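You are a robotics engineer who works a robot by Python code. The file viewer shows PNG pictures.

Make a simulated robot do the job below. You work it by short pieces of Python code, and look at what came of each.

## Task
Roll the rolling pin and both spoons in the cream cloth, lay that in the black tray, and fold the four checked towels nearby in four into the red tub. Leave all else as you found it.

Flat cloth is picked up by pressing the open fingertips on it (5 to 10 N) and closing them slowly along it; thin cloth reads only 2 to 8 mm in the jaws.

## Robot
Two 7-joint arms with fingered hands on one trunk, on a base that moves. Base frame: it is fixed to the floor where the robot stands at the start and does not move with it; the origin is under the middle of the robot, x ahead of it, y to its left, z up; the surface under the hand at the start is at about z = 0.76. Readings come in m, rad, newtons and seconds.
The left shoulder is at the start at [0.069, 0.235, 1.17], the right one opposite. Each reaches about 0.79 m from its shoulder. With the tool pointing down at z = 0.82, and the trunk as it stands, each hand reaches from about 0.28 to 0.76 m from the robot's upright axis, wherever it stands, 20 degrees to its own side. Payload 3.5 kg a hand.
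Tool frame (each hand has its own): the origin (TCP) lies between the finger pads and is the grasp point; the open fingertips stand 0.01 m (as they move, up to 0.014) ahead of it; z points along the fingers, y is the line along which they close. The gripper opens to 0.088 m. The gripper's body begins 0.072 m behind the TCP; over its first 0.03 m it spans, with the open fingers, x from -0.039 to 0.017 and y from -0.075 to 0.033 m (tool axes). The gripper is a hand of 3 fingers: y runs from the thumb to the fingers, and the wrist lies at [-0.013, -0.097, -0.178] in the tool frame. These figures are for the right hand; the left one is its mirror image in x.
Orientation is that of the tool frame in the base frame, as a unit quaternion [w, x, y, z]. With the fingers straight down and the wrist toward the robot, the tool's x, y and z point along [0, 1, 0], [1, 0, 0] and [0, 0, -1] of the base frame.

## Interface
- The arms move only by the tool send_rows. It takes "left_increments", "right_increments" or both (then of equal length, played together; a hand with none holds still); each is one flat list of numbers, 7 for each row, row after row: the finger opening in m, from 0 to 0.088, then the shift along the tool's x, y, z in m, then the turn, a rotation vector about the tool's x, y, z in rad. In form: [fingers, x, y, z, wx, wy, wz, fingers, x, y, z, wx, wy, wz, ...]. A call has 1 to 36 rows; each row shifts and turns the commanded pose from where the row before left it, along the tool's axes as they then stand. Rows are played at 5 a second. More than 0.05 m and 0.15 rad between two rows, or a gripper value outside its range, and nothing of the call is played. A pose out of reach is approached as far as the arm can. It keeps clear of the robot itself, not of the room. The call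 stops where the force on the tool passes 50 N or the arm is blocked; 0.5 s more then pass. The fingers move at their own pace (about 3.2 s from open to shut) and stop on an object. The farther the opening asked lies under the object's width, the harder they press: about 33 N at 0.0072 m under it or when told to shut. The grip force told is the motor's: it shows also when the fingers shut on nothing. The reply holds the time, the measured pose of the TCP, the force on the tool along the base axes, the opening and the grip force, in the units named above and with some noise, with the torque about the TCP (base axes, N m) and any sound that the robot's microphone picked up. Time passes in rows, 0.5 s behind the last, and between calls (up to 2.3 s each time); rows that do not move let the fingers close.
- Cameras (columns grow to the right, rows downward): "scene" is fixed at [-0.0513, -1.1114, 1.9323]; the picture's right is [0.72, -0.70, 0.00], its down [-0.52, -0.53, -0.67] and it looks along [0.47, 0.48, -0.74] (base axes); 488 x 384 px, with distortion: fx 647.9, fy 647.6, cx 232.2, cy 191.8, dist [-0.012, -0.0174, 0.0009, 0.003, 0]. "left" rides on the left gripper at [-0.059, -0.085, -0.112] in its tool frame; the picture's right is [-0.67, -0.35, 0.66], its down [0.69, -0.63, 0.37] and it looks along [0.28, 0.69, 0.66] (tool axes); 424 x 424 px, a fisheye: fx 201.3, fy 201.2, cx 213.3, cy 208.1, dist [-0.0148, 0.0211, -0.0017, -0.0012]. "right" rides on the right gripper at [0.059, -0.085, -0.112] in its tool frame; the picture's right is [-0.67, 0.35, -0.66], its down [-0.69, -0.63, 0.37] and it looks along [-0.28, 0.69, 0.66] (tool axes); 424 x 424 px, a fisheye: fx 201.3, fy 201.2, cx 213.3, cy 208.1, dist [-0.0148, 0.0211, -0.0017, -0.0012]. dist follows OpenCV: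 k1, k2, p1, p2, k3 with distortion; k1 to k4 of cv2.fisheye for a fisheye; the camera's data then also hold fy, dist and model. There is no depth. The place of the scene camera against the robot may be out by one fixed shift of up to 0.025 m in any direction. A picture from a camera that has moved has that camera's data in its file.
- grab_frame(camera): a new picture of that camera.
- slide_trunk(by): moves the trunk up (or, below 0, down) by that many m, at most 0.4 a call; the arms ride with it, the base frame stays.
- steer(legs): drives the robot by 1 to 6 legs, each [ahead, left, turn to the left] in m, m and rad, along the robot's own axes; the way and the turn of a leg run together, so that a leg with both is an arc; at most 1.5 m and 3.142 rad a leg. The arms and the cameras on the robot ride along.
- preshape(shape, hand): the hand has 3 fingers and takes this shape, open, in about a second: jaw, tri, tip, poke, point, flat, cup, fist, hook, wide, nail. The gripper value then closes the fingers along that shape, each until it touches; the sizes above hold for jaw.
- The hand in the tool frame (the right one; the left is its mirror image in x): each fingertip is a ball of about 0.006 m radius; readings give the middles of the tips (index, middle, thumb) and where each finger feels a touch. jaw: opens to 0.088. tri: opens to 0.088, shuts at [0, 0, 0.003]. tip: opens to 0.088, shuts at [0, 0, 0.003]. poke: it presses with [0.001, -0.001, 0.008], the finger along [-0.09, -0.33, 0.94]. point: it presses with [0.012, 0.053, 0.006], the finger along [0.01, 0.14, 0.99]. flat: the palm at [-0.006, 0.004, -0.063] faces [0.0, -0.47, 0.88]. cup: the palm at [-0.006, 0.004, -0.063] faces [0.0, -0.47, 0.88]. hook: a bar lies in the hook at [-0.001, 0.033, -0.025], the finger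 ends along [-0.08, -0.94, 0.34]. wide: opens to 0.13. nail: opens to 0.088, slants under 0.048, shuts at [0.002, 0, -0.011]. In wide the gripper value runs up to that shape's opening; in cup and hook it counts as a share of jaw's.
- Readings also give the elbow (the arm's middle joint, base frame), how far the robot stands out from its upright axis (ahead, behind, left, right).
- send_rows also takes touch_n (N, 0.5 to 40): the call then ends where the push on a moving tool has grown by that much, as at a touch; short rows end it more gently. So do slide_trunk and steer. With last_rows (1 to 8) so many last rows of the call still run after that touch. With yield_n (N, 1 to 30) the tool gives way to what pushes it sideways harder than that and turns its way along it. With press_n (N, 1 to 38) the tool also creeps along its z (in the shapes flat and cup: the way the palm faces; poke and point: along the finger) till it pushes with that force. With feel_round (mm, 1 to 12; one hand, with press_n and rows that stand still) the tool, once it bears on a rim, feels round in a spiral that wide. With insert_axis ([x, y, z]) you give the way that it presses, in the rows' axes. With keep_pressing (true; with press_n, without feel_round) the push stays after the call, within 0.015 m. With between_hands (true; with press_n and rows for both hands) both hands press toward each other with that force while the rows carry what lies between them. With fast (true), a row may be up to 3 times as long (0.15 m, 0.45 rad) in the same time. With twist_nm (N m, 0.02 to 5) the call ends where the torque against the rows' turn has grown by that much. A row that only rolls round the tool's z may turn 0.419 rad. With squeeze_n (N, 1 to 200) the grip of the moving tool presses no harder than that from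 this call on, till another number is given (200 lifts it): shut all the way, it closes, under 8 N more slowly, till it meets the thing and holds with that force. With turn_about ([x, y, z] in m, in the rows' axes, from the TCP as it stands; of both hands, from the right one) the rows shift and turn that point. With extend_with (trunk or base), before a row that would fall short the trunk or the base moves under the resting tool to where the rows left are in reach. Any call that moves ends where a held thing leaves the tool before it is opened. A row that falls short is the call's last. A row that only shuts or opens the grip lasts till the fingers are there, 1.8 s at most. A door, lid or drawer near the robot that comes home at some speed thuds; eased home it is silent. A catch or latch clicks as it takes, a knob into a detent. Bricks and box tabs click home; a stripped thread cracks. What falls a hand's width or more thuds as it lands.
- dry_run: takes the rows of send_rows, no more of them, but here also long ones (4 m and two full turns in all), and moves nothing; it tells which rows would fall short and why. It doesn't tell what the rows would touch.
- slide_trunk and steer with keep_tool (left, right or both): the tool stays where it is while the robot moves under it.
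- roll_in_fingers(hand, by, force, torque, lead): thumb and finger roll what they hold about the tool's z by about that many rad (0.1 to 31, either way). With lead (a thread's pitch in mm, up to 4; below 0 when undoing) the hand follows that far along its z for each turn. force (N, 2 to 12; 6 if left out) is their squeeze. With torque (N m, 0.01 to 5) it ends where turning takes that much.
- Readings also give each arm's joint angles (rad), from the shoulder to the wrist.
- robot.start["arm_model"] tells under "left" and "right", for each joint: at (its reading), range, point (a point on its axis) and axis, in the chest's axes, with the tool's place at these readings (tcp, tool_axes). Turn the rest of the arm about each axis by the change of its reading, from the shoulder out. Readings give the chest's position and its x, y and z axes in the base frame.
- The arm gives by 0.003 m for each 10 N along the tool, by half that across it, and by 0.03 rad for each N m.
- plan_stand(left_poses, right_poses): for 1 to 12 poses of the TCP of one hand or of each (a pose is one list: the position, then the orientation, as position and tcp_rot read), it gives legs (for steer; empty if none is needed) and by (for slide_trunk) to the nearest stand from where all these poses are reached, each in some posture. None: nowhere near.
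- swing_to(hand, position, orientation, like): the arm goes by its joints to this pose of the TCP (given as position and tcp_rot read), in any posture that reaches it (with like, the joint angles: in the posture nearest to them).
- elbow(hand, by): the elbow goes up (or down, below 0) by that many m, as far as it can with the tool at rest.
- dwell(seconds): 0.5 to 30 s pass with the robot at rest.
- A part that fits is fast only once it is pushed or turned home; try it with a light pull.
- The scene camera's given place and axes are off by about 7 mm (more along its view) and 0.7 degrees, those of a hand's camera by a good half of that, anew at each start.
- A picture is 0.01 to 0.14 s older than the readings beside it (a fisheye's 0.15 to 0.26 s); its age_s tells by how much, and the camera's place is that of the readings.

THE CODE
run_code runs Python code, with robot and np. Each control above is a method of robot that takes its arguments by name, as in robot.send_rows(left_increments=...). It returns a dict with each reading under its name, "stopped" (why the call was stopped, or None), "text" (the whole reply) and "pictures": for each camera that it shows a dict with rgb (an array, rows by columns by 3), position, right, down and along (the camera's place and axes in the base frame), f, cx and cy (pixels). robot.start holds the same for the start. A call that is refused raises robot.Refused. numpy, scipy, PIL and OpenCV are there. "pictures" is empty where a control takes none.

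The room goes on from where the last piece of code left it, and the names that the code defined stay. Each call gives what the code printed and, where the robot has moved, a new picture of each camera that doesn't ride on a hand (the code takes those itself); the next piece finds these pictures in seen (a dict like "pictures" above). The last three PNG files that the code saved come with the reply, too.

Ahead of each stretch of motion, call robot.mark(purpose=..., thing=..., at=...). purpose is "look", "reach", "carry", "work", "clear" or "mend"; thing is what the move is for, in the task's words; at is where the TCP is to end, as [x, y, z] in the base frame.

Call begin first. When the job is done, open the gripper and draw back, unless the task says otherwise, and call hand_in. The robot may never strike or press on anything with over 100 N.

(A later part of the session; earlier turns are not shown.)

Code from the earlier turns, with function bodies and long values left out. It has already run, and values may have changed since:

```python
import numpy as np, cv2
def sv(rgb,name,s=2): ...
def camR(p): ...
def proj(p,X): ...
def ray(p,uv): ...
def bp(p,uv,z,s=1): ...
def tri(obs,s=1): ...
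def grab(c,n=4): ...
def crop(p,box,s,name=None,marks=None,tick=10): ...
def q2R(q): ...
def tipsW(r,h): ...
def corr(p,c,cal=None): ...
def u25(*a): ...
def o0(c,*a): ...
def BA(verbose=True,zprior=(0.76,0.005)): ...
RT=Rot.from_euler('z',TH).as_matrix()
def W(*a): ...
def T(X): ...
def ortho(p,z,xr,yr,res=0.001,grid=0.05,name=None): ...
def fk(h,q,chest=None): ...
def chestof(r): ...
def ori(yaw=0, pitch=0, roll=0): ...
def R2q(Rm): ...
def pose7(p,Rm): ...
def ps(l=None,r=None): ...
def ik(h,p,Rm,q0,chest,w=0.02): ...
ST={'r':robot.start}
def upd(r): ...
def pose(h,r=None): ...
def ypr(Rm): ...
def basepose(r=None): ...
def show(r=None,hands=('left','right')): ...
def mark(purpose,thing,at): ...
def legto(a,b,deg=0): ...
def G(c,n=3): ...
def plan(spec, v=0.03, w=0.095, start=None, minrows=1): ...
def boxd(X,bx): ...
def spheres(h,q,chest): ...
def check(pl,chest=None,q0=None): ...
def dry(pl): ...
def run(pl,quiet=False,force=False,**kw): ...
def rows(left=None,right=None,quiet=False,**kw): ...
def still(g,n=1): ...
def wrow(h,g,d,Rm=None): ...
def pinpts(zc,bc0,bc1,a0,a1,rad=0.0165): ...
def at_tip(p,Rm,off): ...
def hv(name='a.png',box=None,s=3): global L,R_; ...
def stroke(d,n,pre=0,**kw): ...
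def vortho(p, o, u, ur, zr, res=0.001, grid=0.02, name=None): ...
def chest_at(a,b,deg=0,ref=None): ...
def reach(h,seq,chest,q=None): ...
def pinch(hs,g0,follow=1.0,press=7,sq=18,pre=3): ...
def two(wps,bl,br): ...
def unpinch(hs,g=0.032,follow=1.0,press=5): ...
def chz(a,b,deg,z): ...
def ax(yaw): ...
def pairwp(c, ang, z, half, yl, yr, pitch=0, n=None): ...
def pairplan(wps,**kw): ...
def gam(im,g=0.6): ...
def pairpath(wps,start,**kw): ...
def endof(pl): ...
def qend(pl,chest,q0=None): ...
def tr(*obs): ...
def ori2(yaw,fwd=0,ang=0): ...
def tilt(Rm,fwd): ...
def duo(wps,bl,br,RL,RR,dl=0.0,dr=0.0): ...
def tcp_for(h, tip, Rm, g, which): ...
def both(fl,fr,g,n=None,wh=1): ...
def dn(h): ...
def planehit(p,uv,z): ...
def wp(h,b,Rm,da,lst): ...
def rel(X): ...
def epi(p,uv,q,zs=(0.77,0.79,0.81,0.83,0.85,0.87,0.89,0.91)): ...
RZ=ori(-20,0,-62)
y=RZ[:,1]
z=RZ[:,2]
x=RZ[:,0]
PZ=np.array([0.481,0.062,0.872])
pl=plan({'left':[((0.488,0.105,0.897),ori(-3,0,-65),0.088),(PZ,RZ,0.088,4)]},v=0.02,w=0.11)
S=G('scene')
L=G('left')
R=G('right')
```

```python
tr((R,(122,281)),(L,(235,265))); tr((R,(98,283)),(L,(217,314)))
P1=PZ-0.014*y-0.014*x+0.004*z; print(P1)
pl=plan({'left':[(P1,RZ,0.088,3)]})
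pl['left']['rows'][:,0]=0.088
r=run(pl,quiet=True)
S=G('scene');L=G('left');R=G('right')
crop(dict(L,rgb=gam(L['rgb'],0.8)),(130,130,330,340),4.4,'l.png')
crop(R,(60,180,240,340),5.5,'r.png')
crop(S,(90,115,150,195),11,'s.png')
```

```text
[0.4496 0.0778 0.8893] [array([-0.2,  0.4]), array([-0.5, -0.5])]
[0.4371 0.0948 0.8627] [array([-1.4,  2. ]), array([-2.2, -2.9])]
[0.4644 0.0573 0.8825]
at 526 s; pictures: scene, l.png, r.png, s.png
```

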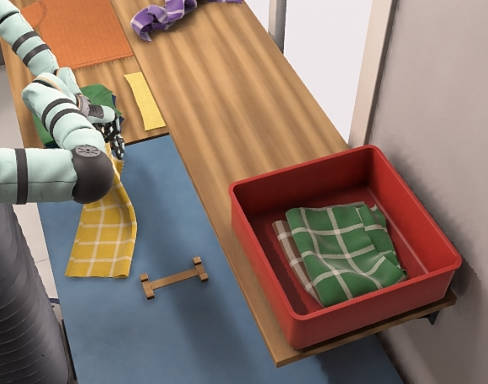

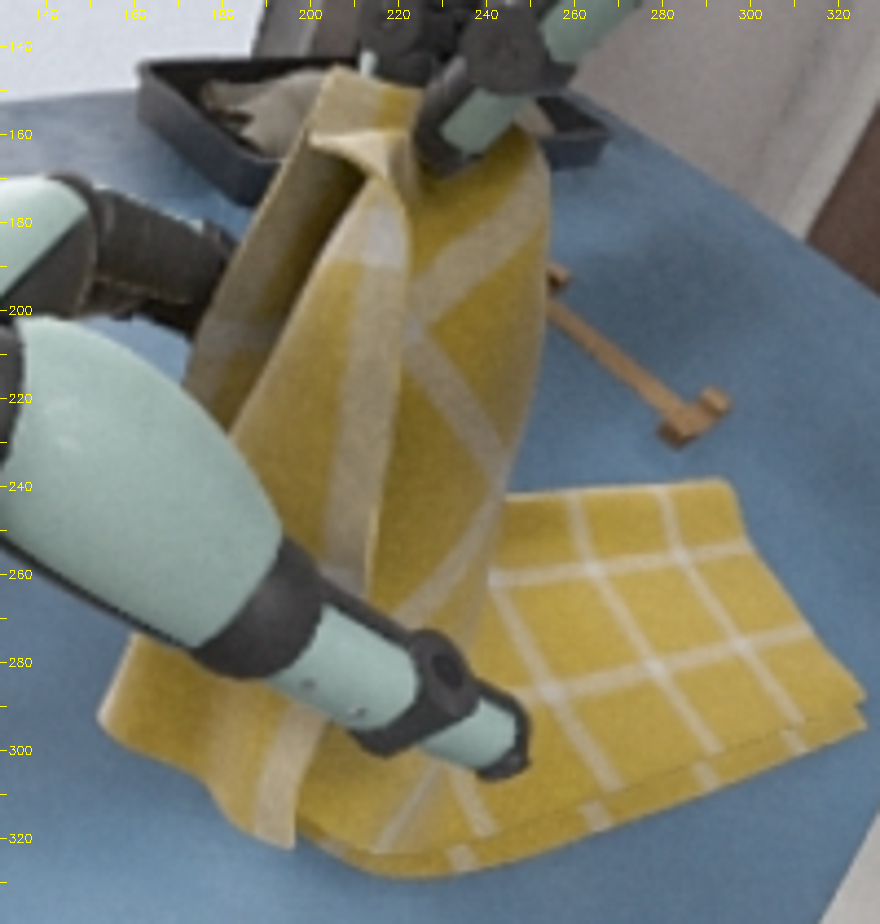

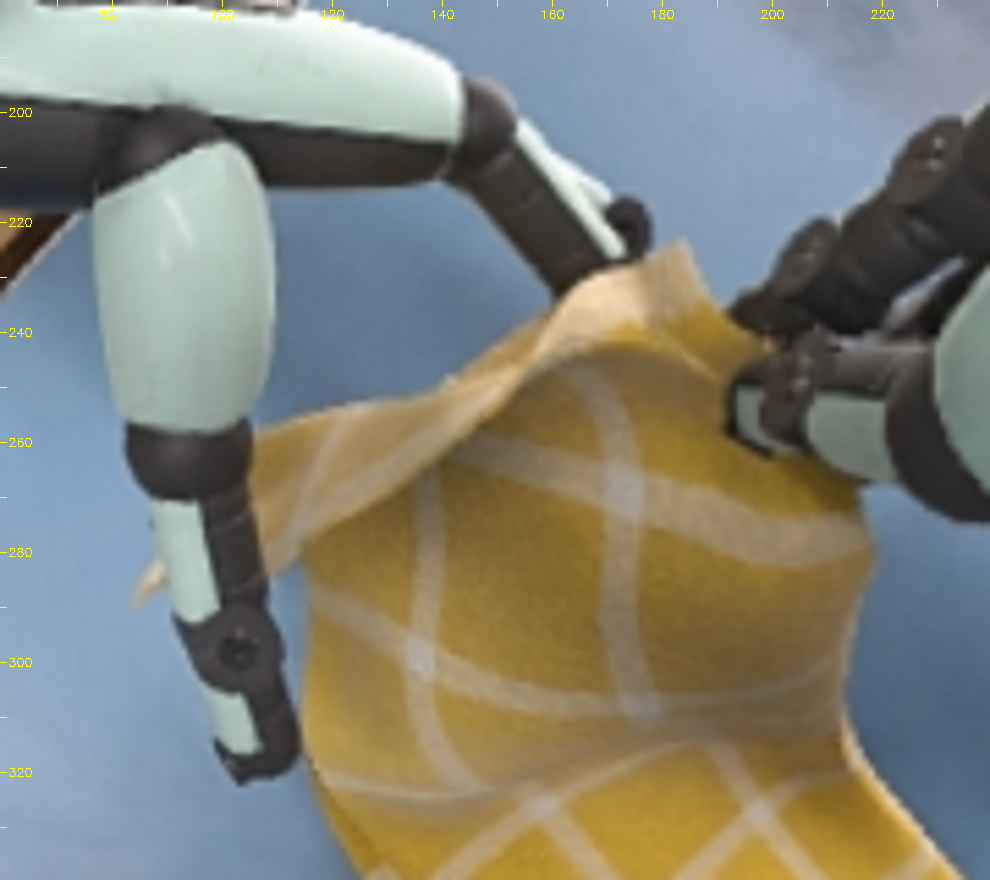

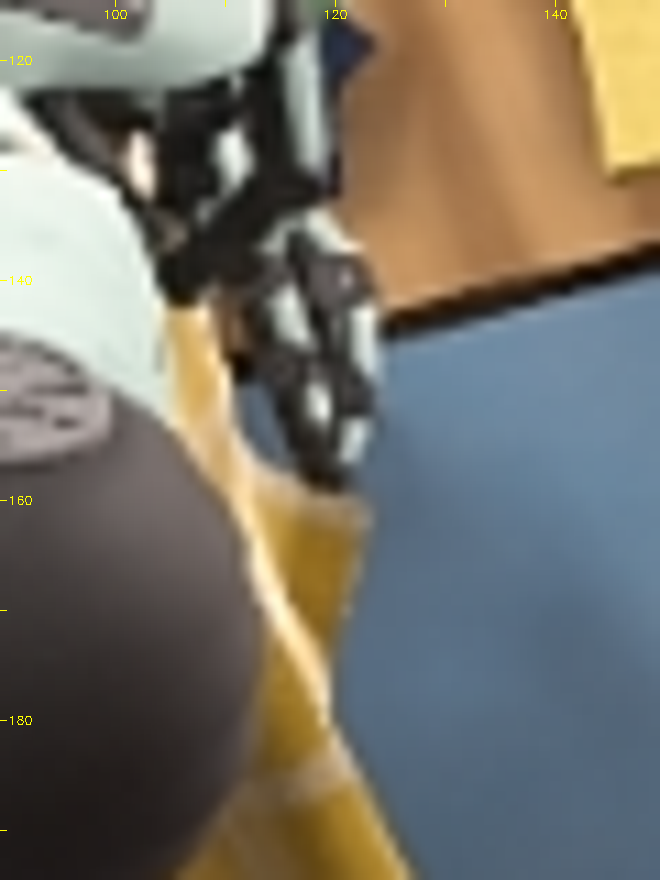

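```python
mark('work','yellow checked towel',P1+0.011*y-0.024*z+0.012*x)
rw=[]
gs=np.linspace(0.088,0.018,14)[1:]
for i,g_ in enumerate(gs):
    if i<7: rw.append([g_,0,0.0004,0,0,0,0])
    else: rw.append([g_,0.002,0.0013,-[0.005,0.005,0.0045,0.004,0.003,0.002][i-7],0,0,0])
r=rows(left=rw+still(0.018,1))
S=G('scene');L=G('left');R=G('right')
crop(dict(L,rgb=gam(L['rgb'],0.8)),(130,130,330,340),4.4,'l.png')
crop(R,(60,180,240,340),5.5,'r.png')
crop(S,(90,115,150,195),11,'s.png')
```

```text
t=530.3 stopped: None base [ 0.085 -0.021 -0.251] chest [ 0.075 -0.02   1.241] trunk [-0.316, 0.139]
  left [0.4836 0.0778 0.8826] ypr [-19.9   0.  -62.1] gap 0.0127 gF 2.0 F [-0.7 -0.6 -2.2] elb [0.305 0.438 1.137] q [ 0.84  1.04 -1.51  1.7   0.31  0.35  1.75]
  > left joints allow a turn about the tool's z of: [1.92, -1.222]
at 531 s; pictures: scene, l.png, r.png, s.png
```

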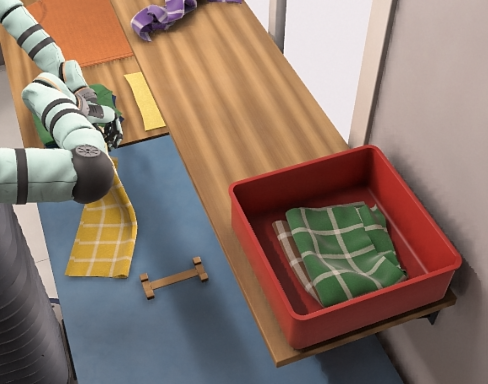

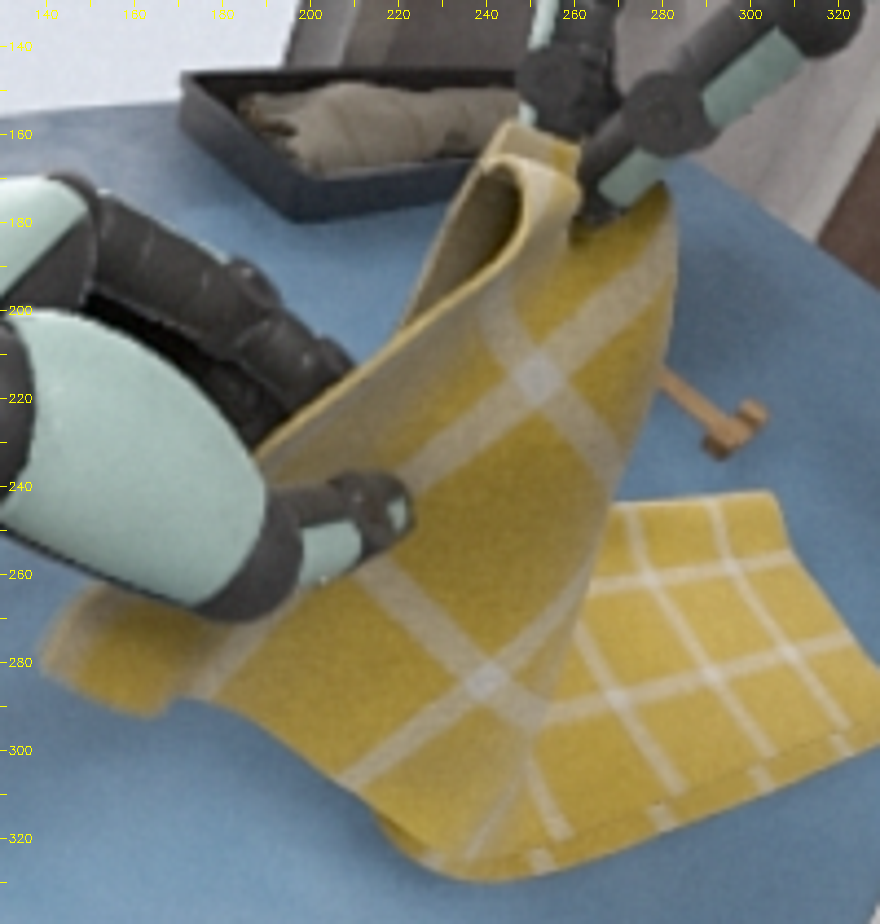

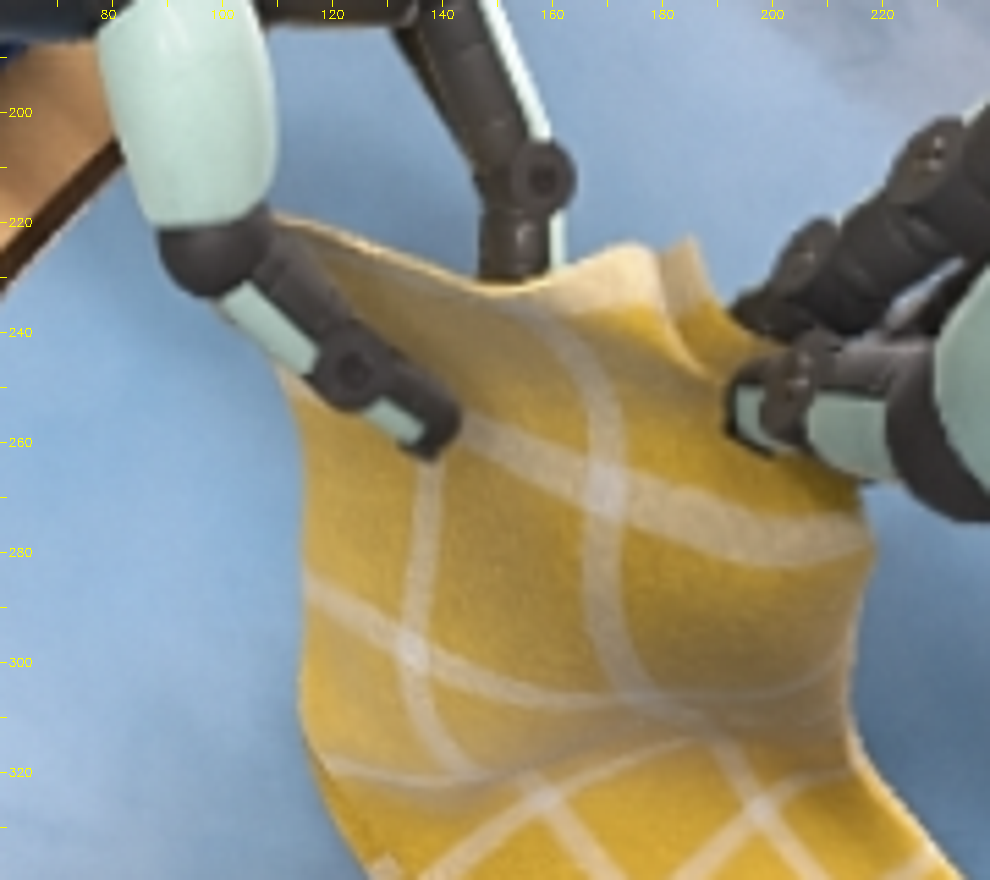

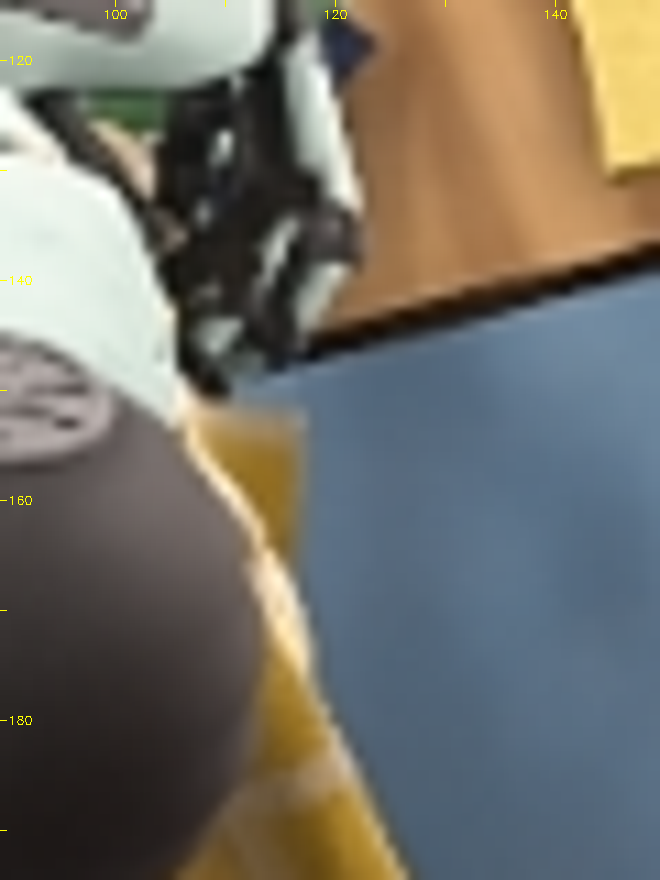

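```python
print(r['text'][:1500])
tp=tipsW(ST['r'],'left')
print(np.round(T(np.array(tp)),3))
S=G('scene',6)
crop(dict(S,rgb=gam(S['rgb'],0.7)),(95,130,130,175),20,'s.png',marks=[proj(S,t) for t in tp])
crop(dict(L,rgb=gam(L['rgb'],0.7)),(175,150,275,260),9,'l.png',marks=[proj(L,t) for t in tp])
for z_ in (0.82,0.84,0.86,0.88): 
    X=planehit(S,(117,152.5),z_); print(X,np.round(np.linalg.norm(X-[0.492,0.068,0.95]),3),np.round(proj(L,W(X))),np.round(proj(R,W(X))))
```

```text
clock: 530.3
left_position: [0.4732, -0.1264, 0.8826]
left_tcp_rot: [0.202, 0.789, 0.335, -0.475]
left_ft_force: [-0.9, -0.2, -2.2]
left_ft_torque: [-0.26, 0.01, 0.25]
left_finger_gap: 0.0127
left_grip_force: 2.0
left_shape: jaw
left_fingertips: [[-0.0054, 0.0098, 0.002], [0.0089, 0.0117, 0.0018], [-0.0004, -0.0059, 0.0015]]
left_joint angles: [0.838, 1.042, -1.51, 1.7, 0.312, 0.353, 1.751]
left_elbow: [0.457, 0.275, 1.137]
right_position: [0.4658, -0.1587, 0.9453]
right_tcp_rot: [-0.043, 0.835, 0.544, 0.071]
right_ft_force: [3.3, 1.7, 1.3]
right_ft_torque: [-0.37, 0.47, 0.0]
right_finger_gap: 0.0
right_grip_force: 19.9
right_shape: jaw
right_fingertips: [[0.0063, 0.0039, 0.0042], [-0.0108, -0.0008, 0.0027], [0.0004, -0.0051, 0.0029]]
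right_joint angles: [1.321, 0.393, -1.475, 1.894, 1.107, -1.747, 2.454]
right_elbow: [0.269, -0.427, 1.169]
left joints allow a turn about the tool's z of: [1.92, -1.222]
trunk travel left (down, up): [-0.316, 0.139]
robot x, y, heading: [0.069, -0.054, -0.425]
stands out: [0.46, 0.26, 0.53, 0.32]
chest position: [0.0601, -0.0483, 1.2405]
chest axes: [[0.9088, -0.4136, -0.0551], [0.4142, 0.9102, -0.0011], [0.0506, -0.0218, 0.9985]]
[[0.491 0.07  0.886]
 [0.495 0.076 0.874]
 [0.478 0.078 0.882]]
[0.519 0.112 0.82 ] 0.14 [147. 269.] [123. 231.]
[0.517 0.091 0.84 ] 0.115 [168. 252.] [138. 237.]
[0.515 0.07  0.86 ] 0.093 [190. 233.] [156. 243.]
[0.512 0.049 0.88 ] 0.075 [215. 214.] [177. 251.]
at 531 s; pictures: s.png, l.png
```

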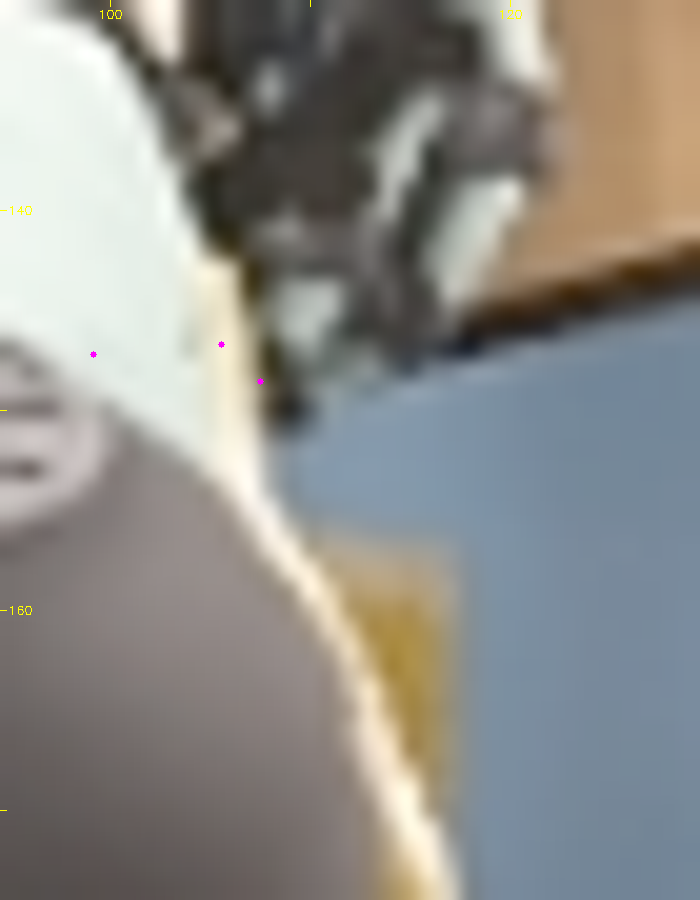

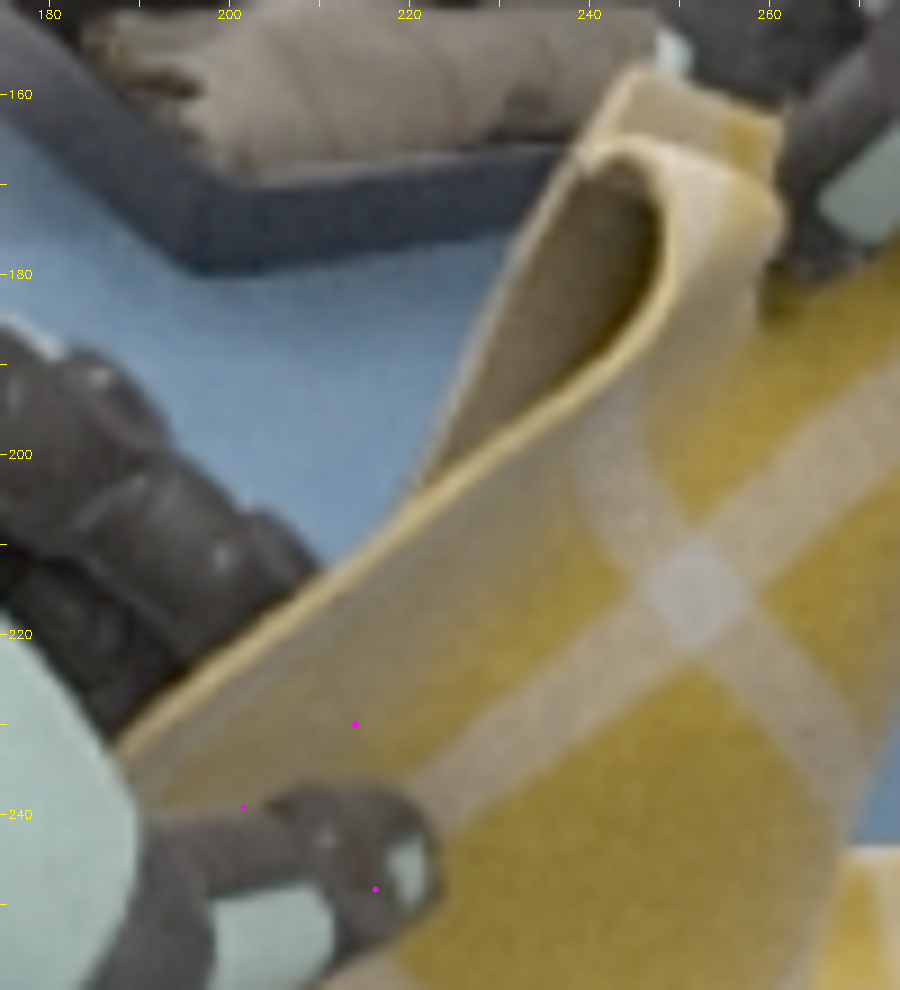

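```python
p,Rm=pose('left')
th=np.array([0.476,0.073,0.880])
RZ2=ori(-48,0,-62)
def tcp_th(th,Rm,g): return th+Rm@np.array([0,g/2+0.004,-0.002])
W1=tcp_th(th+[0.002,0.004,0.001],ori(-22,0,-62),0.056); W2=tcp_th(th,RZ2,0.058); W3=tcp_th(th+[0.001,0,0],RZ2,0.018)
for Wk,Rk,gk in ((W1,ori(-22,0,-62),0.056),(W2,RZ2,0.058),(W3,RZ2,0.018)): print(np.round(Wk,3),'fingers',np.round(Wk+Rk@[0,gk/2+0.004,0],3))
pl=plan({'left':[(W1,ori(-22,0,-62),0.056,7),(W2,RZ2,0.058,4),(W3,RZ2,0.018,8),(None,None,0.018,1)]},w=0.125)
check(pl)
mark('mend','open corner of the yellow checked towel',W3)
r=run(pl)
S=G('scene');L=G('left');R=G('right')
crop(dict(L,rgb=gam(L['rgb'],0.8)),(130,130,330,340),4.4,'l.png')
crop(R,(60,180,240,340),5.5,'r.png')
crop(dict(S,rgb=gam(S['rgb'],0.7)),(90,115,150,195),11,'s.png')
```

```text
[0.508 0.067 0.882] fingers [0.538 0.055 0.882]
[0.499 0.05  0.881] fingers [0.521 0.025 0.881]
[0.487 0.065 0.881] fingers [0.496 0.055 0.881]
left rows 22 ikerr 0.0000 q [ 1.17  0.79 -1.86  1.27 -0.1   0.99  1.82] {}
t=536.4 stopped: None base [ 0.085 -0.021 -0.251] chest [ 0.075 -0.02   1.241] trunk [-0.316, 0.139]
  left [0.487  0.0644 0.881 ] ypr [-47.8  -0.1 -62.3] gap 0.0138 gF 3.8 F [-0.3  1.2 -2.3] elb [0.381 0.363 1.163] q [ 1.18  0.8  -1.87  1.28 -0.09  0.99  1.81]
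  > left joints allow a turn about the tool's z of: [0.873, -1.047]
at 537 s; pictures: scene, l.png, r.png, s.png
```

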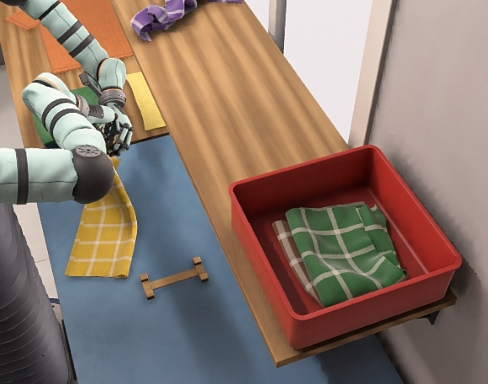

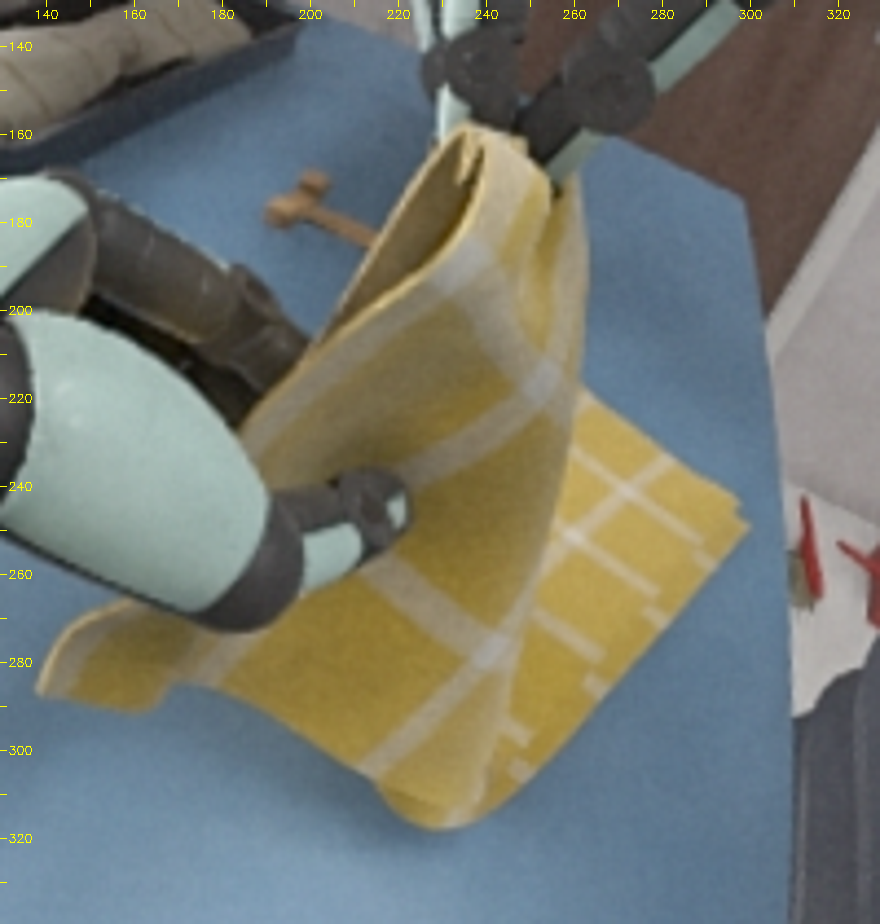

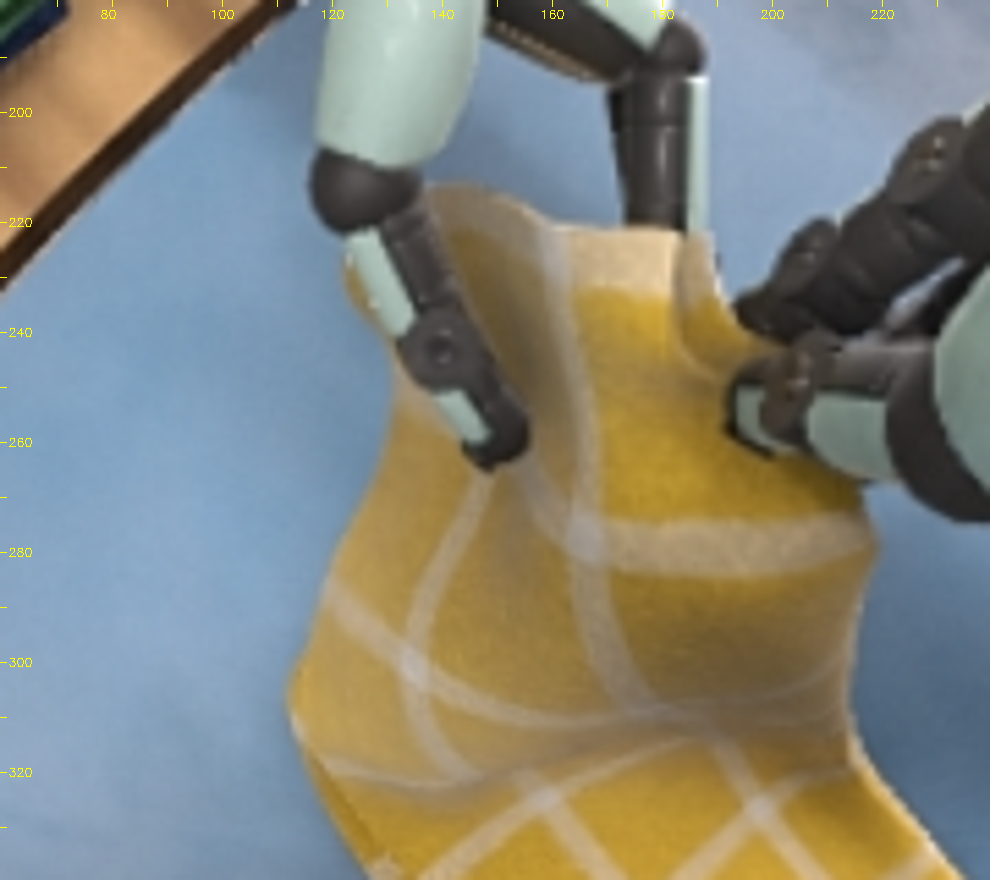

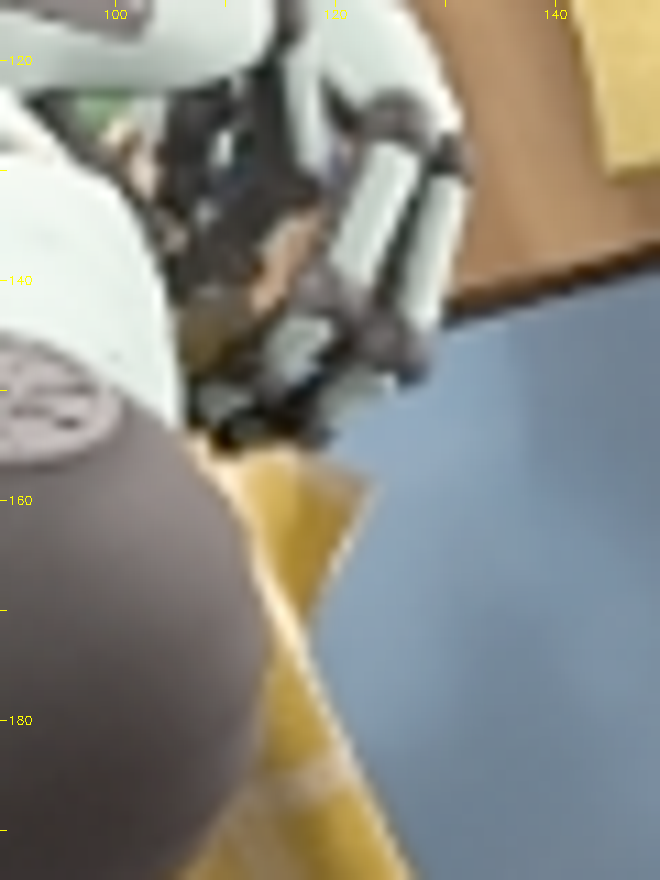

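```python
mark('reach','open corner of the yellow checked towel',W3+0.015*RZ2[:,0])
r=rows(left=[[0.018,0.005,0,0,0,0,0]]*3+still(0,4),squeeze_n=20)
S=G('scene');L=G('left');R=G('right')
crop(dict(L,rgb=gam(L['rgb'],0.8)),(130,130,330,340),4.4,'l.png')
crop(R,(60,180,240,340),5.5,'r.png')
crop(dict(S,rgb=gam(S['rgb'],0.7)),(90,115,150,195),11,'s.png')
```

```text
t=539.0 stopped: None base [ 0.085 -0.021 -0.251] chest [ 0.075 -0.02   1.241] trunk [-0.316, 0.139]
  left [0.4921 0.0688 0.8678] ypr [-47.8  -0.1 -62.3] gap 0.0016 gF 20.5 F [-1.1  1.6 -1.2] elb [0.381 0.356 1.152] q [ 1.15  0.77 -1.87  1.2  -0.1   1.04  1.79]
  > left_mean force: [-0.48, 1.92, -1.32]
  > right_mean force: [3.23, 0.93, 0.82]
  > left joints allow a turn about the tool's z of: [0.698, -1.047]
at 539 s; pictures: scene, l.png, r.png, s.png
```

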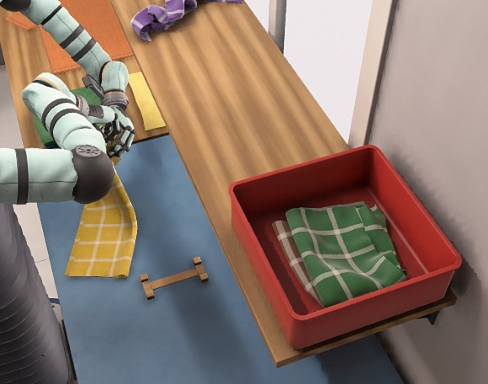

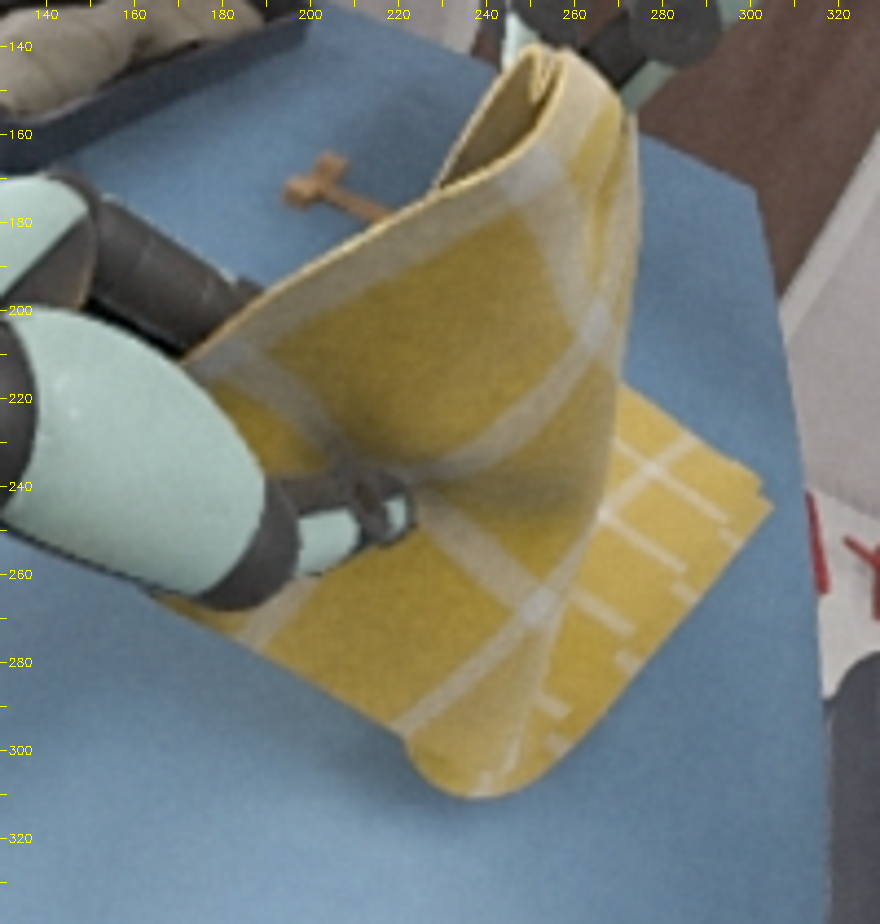

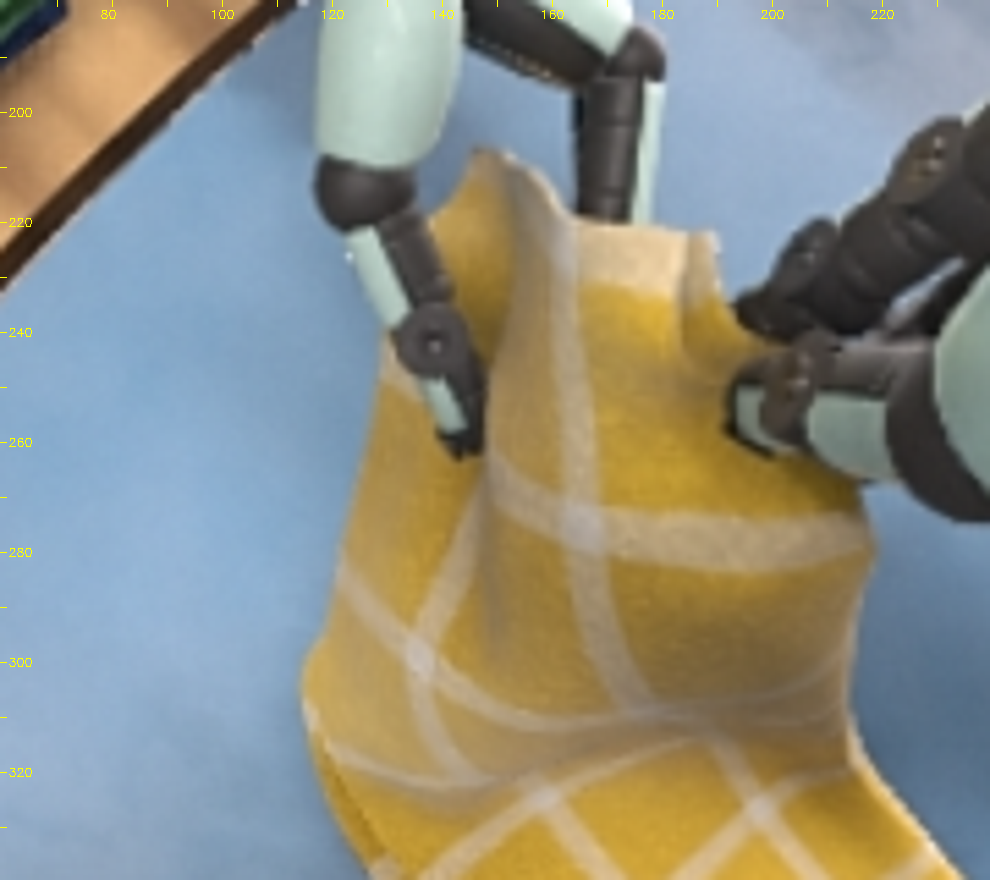

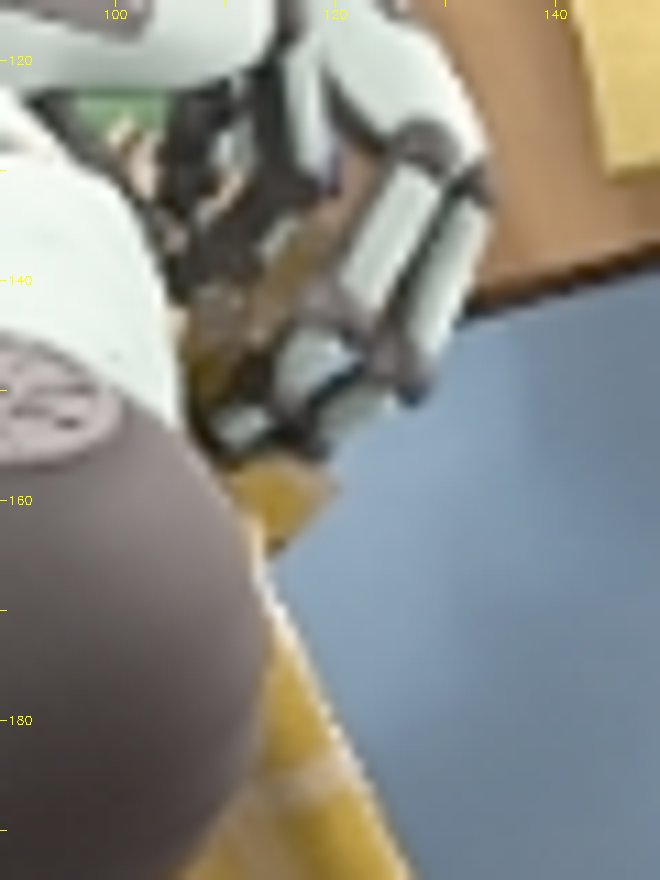

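```python
def selfd(pl,chest=None):
    chest=chest or chestof(ST['r']); q={h:np.array(ST['r'][h+'_joint angles']) for h in pl}; out=[]
    for k in range(0,len(pl['left']['P']),2):
        sp={}
        for h in pl:
            q[h],_,_=ik(h,W(pl[h]['P'][k]),RT@pl[h]['R'][k],q[h],chest); sp[h]=spheres(h,q[h],chest)
        out.append(min((round(float(np.linalg.norm(c1-c2)-r1-r2),3),n1,n2,k) for c1,r1,n1 in sp['left'] for c2,r2,n2 in sp['right']))
    print(sorted(out)[:3],out[-1])
def YL(p): return tilt(ori(-20,0,-10),p)
def YR(p): return tilt(ori(12,0,30),p)
Rp=[np.array(v) for v in [(0.488,0.02,0.985),(0.48,-0.03,1.04),(0.475,-0.07,1.075)]]
spec={'right':[(Rp[0],tilt(ori(4,0,17),5),0),(Rp[1],tilt(ori(9,0,25),14),0),(Rp[2],YR(20),0)],
      'left':[(Rp[0]+[0,0.05,-0.062],tilt(ori(-38,0,-46),4),0),(Rp[1]+[0,0.075,-0.028],tilt(ori(-26,0,-24),13),0),(Rp[2]+[0,0.081,-0.006],YL(20),0)]}
pl=plan(spec,v=0.03,w=0.11)
check(pl); selfd(pl); print(dry(pl)); print(np.round(np.linalg.norm(pl['left']['P']-pl['right']['P'],axis=1),3))
```

```text
right rows 12 ikerr 0.0008 q [ 0.51  0.64 -0.55  2.46  0.9  -1.56  1.5 ] {}
left rows 12 ikerr 0.0000 q [ 1.82  0.87 -1.82  2.45  0.84 -1.47  2.45] {}
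[(0.051, 'finger', 'finger', 12), (0.052, 'finger', 'finger', 10), (0.053, 'finger', 'finger', 8)] (0.051, 'finger', 'finger', 12)
every row is in reach
[0.081 0.08  0.079 0.079 0.08  0.08  0.08  0.079 0.079 0.08  0.081 0.081 0.081]
at 540 s; pictures: scene
```

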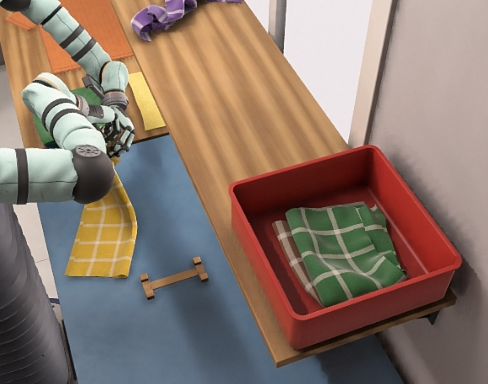

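```python
Rp=[np.array(v) for v in [(0.49,0.02,0.98),(0.49,-0.025,1.025),(0.49,-0.06,1.055)]]
spec={'right':[(Rp[0],tilt(ori(4,0,17),6),0),(Rp[1],tilt(ori(9,0,25),17),0),(Rp[2],YR(25),0)],
      'left':[(Rp[0]+[0,0.05,-0.062],tilt(ori(-38,0,-46),5),0),(Rp[1]+[0,0.075,-0.028],tilt(ori(-26,0,-24),16),0),(Rp[2]+[0,0.081,-0.006],YL(25),0)]}
pl=plan(spec,v=0.03,w=0.11); check(pl)
mark('carry','yellow checked towel',(0.49,-0.06,1.19))
r=run(pl,quiet=True)
r=upd(robot.slide_trunk(by=0.135)); show(r)
S=G('scene');L=G('left');R=G('right')
crop(dict(L,rgb=gam(L['rgb'],0.8)),(130,130,380,400),3.6,'l.png')
crop(R,(40,130,290,400),3.6,'r.png')
crop(S,(40,40,200,290),4,'s.png')
```

```text
right rows 12 ikerr 0.0000 q [ 1.19  1.06 -1.42  2.43  0.39 -1.19  2.26] {}
left rows 12 ikerr 0.0000 q [ 1.58  0.9  -1.72  2.43  0.69 -1.58  2.35] {}
t=545.0 stopped: None base [ 0.085 -0.021 -0.251] chest [ 0.057 -0.021  1.377] trunk [-0.451, 0.004]
  left [0.4881 0.0187 1.183 ] ypr [-22.5  23.3  -0.7] gap 0.0 gF 20.6 F [-0.4 -2.8  0.2] elb [0.324 0.37  1.232] q [ 0.78  0.72 -0.96  2.37  0.7  -1.7   1.63]
  right [ 0.4899 -0.0609  1.1893] ypr [13.  24.5 24.7] gap 0.0 gF 20.0 F [0.8 3.9 0.3] elb [ 0.274 -0.438  1.204] q [ 0.58  0.76 -0.78  2.35  0.62 -1.26  1.58]
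at 545 s; pictures: scene, l.png, r.png, s.png
```

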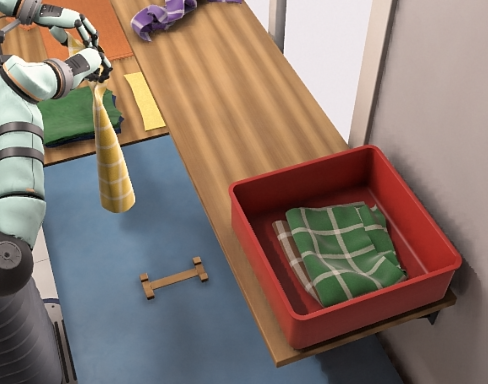

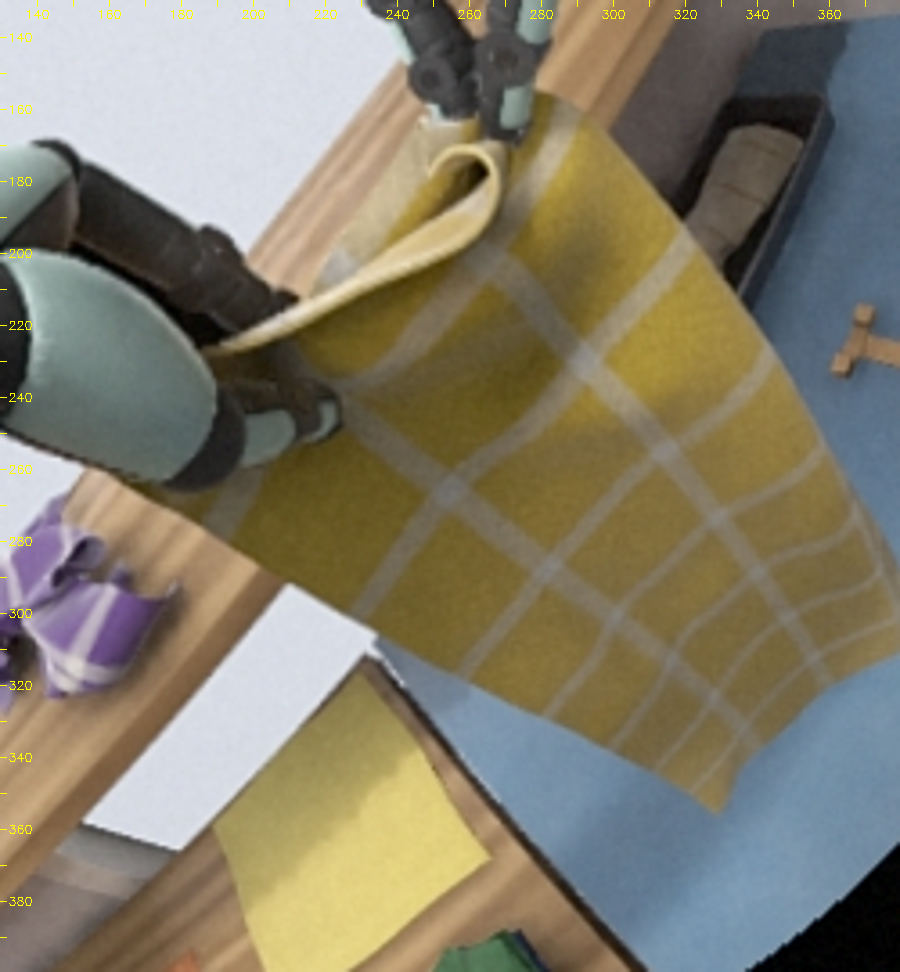

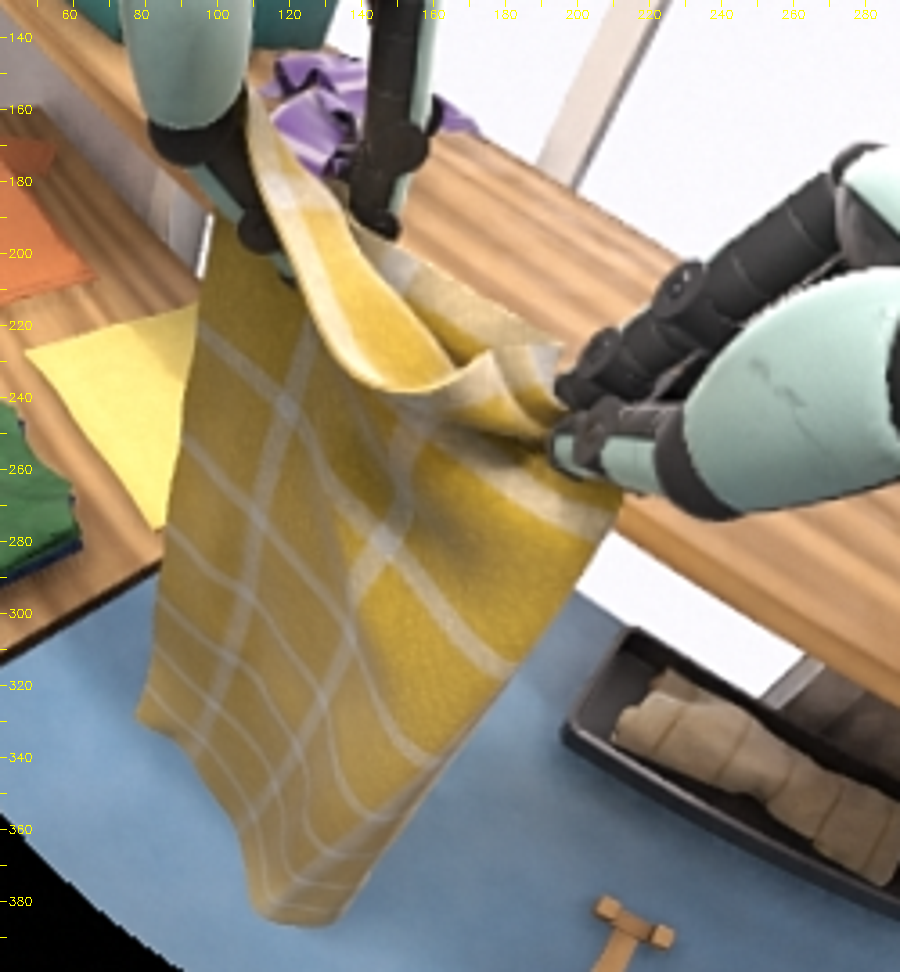

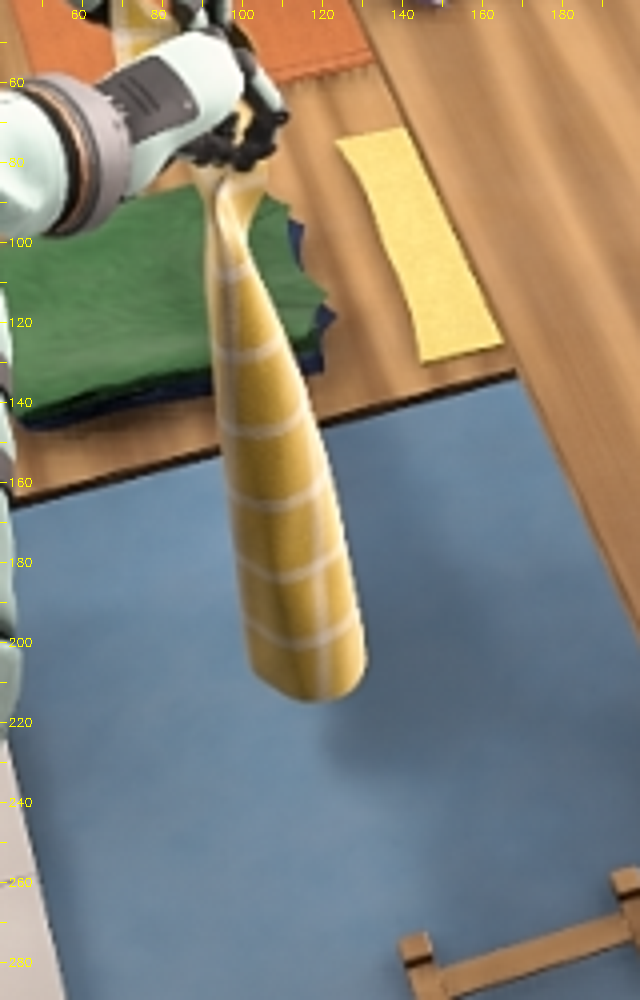

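```python
tr((L,(329,355)),(R,(78,329))); tr((S,(117,215)),(R,(125,386)))
lg=legto(0.083,-0.525,0); print(lg)
mark('carry','yellow checked towel',(0.488,-0.565,1.19))
r=upd(robot.steer(legs=[lg])); show(r)
S=G('scene');L=G('left');R=G('right')
crop(dict(L,rgb=gam(L['rgb'],0.8)),(0,0,424,424),2.2,'l.png',tick=20)
crop(S,(130,100,488,384),2.8,'s.png',tick=20)
```

```text
[0.4766 0.0717 0.8561] [array([0.7, 0.5]), array([ 0.5, -0.6])]
[ 0.4712 -0.0671  0.8026] [array([-1.1,  0.7]), array([ 0.7, -1.1])]
[-0.0009329946710242493, -0.503885405344933, 0.004375650269366538]
t=548.4 stopped: None base [ 0.086 -0.519  0.551] chest [ 0.059 -0.517  1.376] trunk [-0.451, 0.004]
  left [ 0.4882 -0.4709  1.1839] ypr [-21.6  23.5  -0.8] gap 0.0 gF 19.7 F [-0.7 -2.2  0.8] elb [ 0.319 -0.126  1.232] q [ 0.78  0.72 -0.96  2.37  0.71 -1.7   1.64]
  right [ 0.4913 -0.5502  1.1903] ypr [14.  24.5 24.6] gap 0.0 gF 20.2 F [ 0.5  3.5 -0.3] elb [ 0.282 -0.934  1.204] q [ 0.58  0.76 -0.78  2.35  0.62 -1.26  1.59]
at 549 s; pictures: scene, l.png, s.png
```

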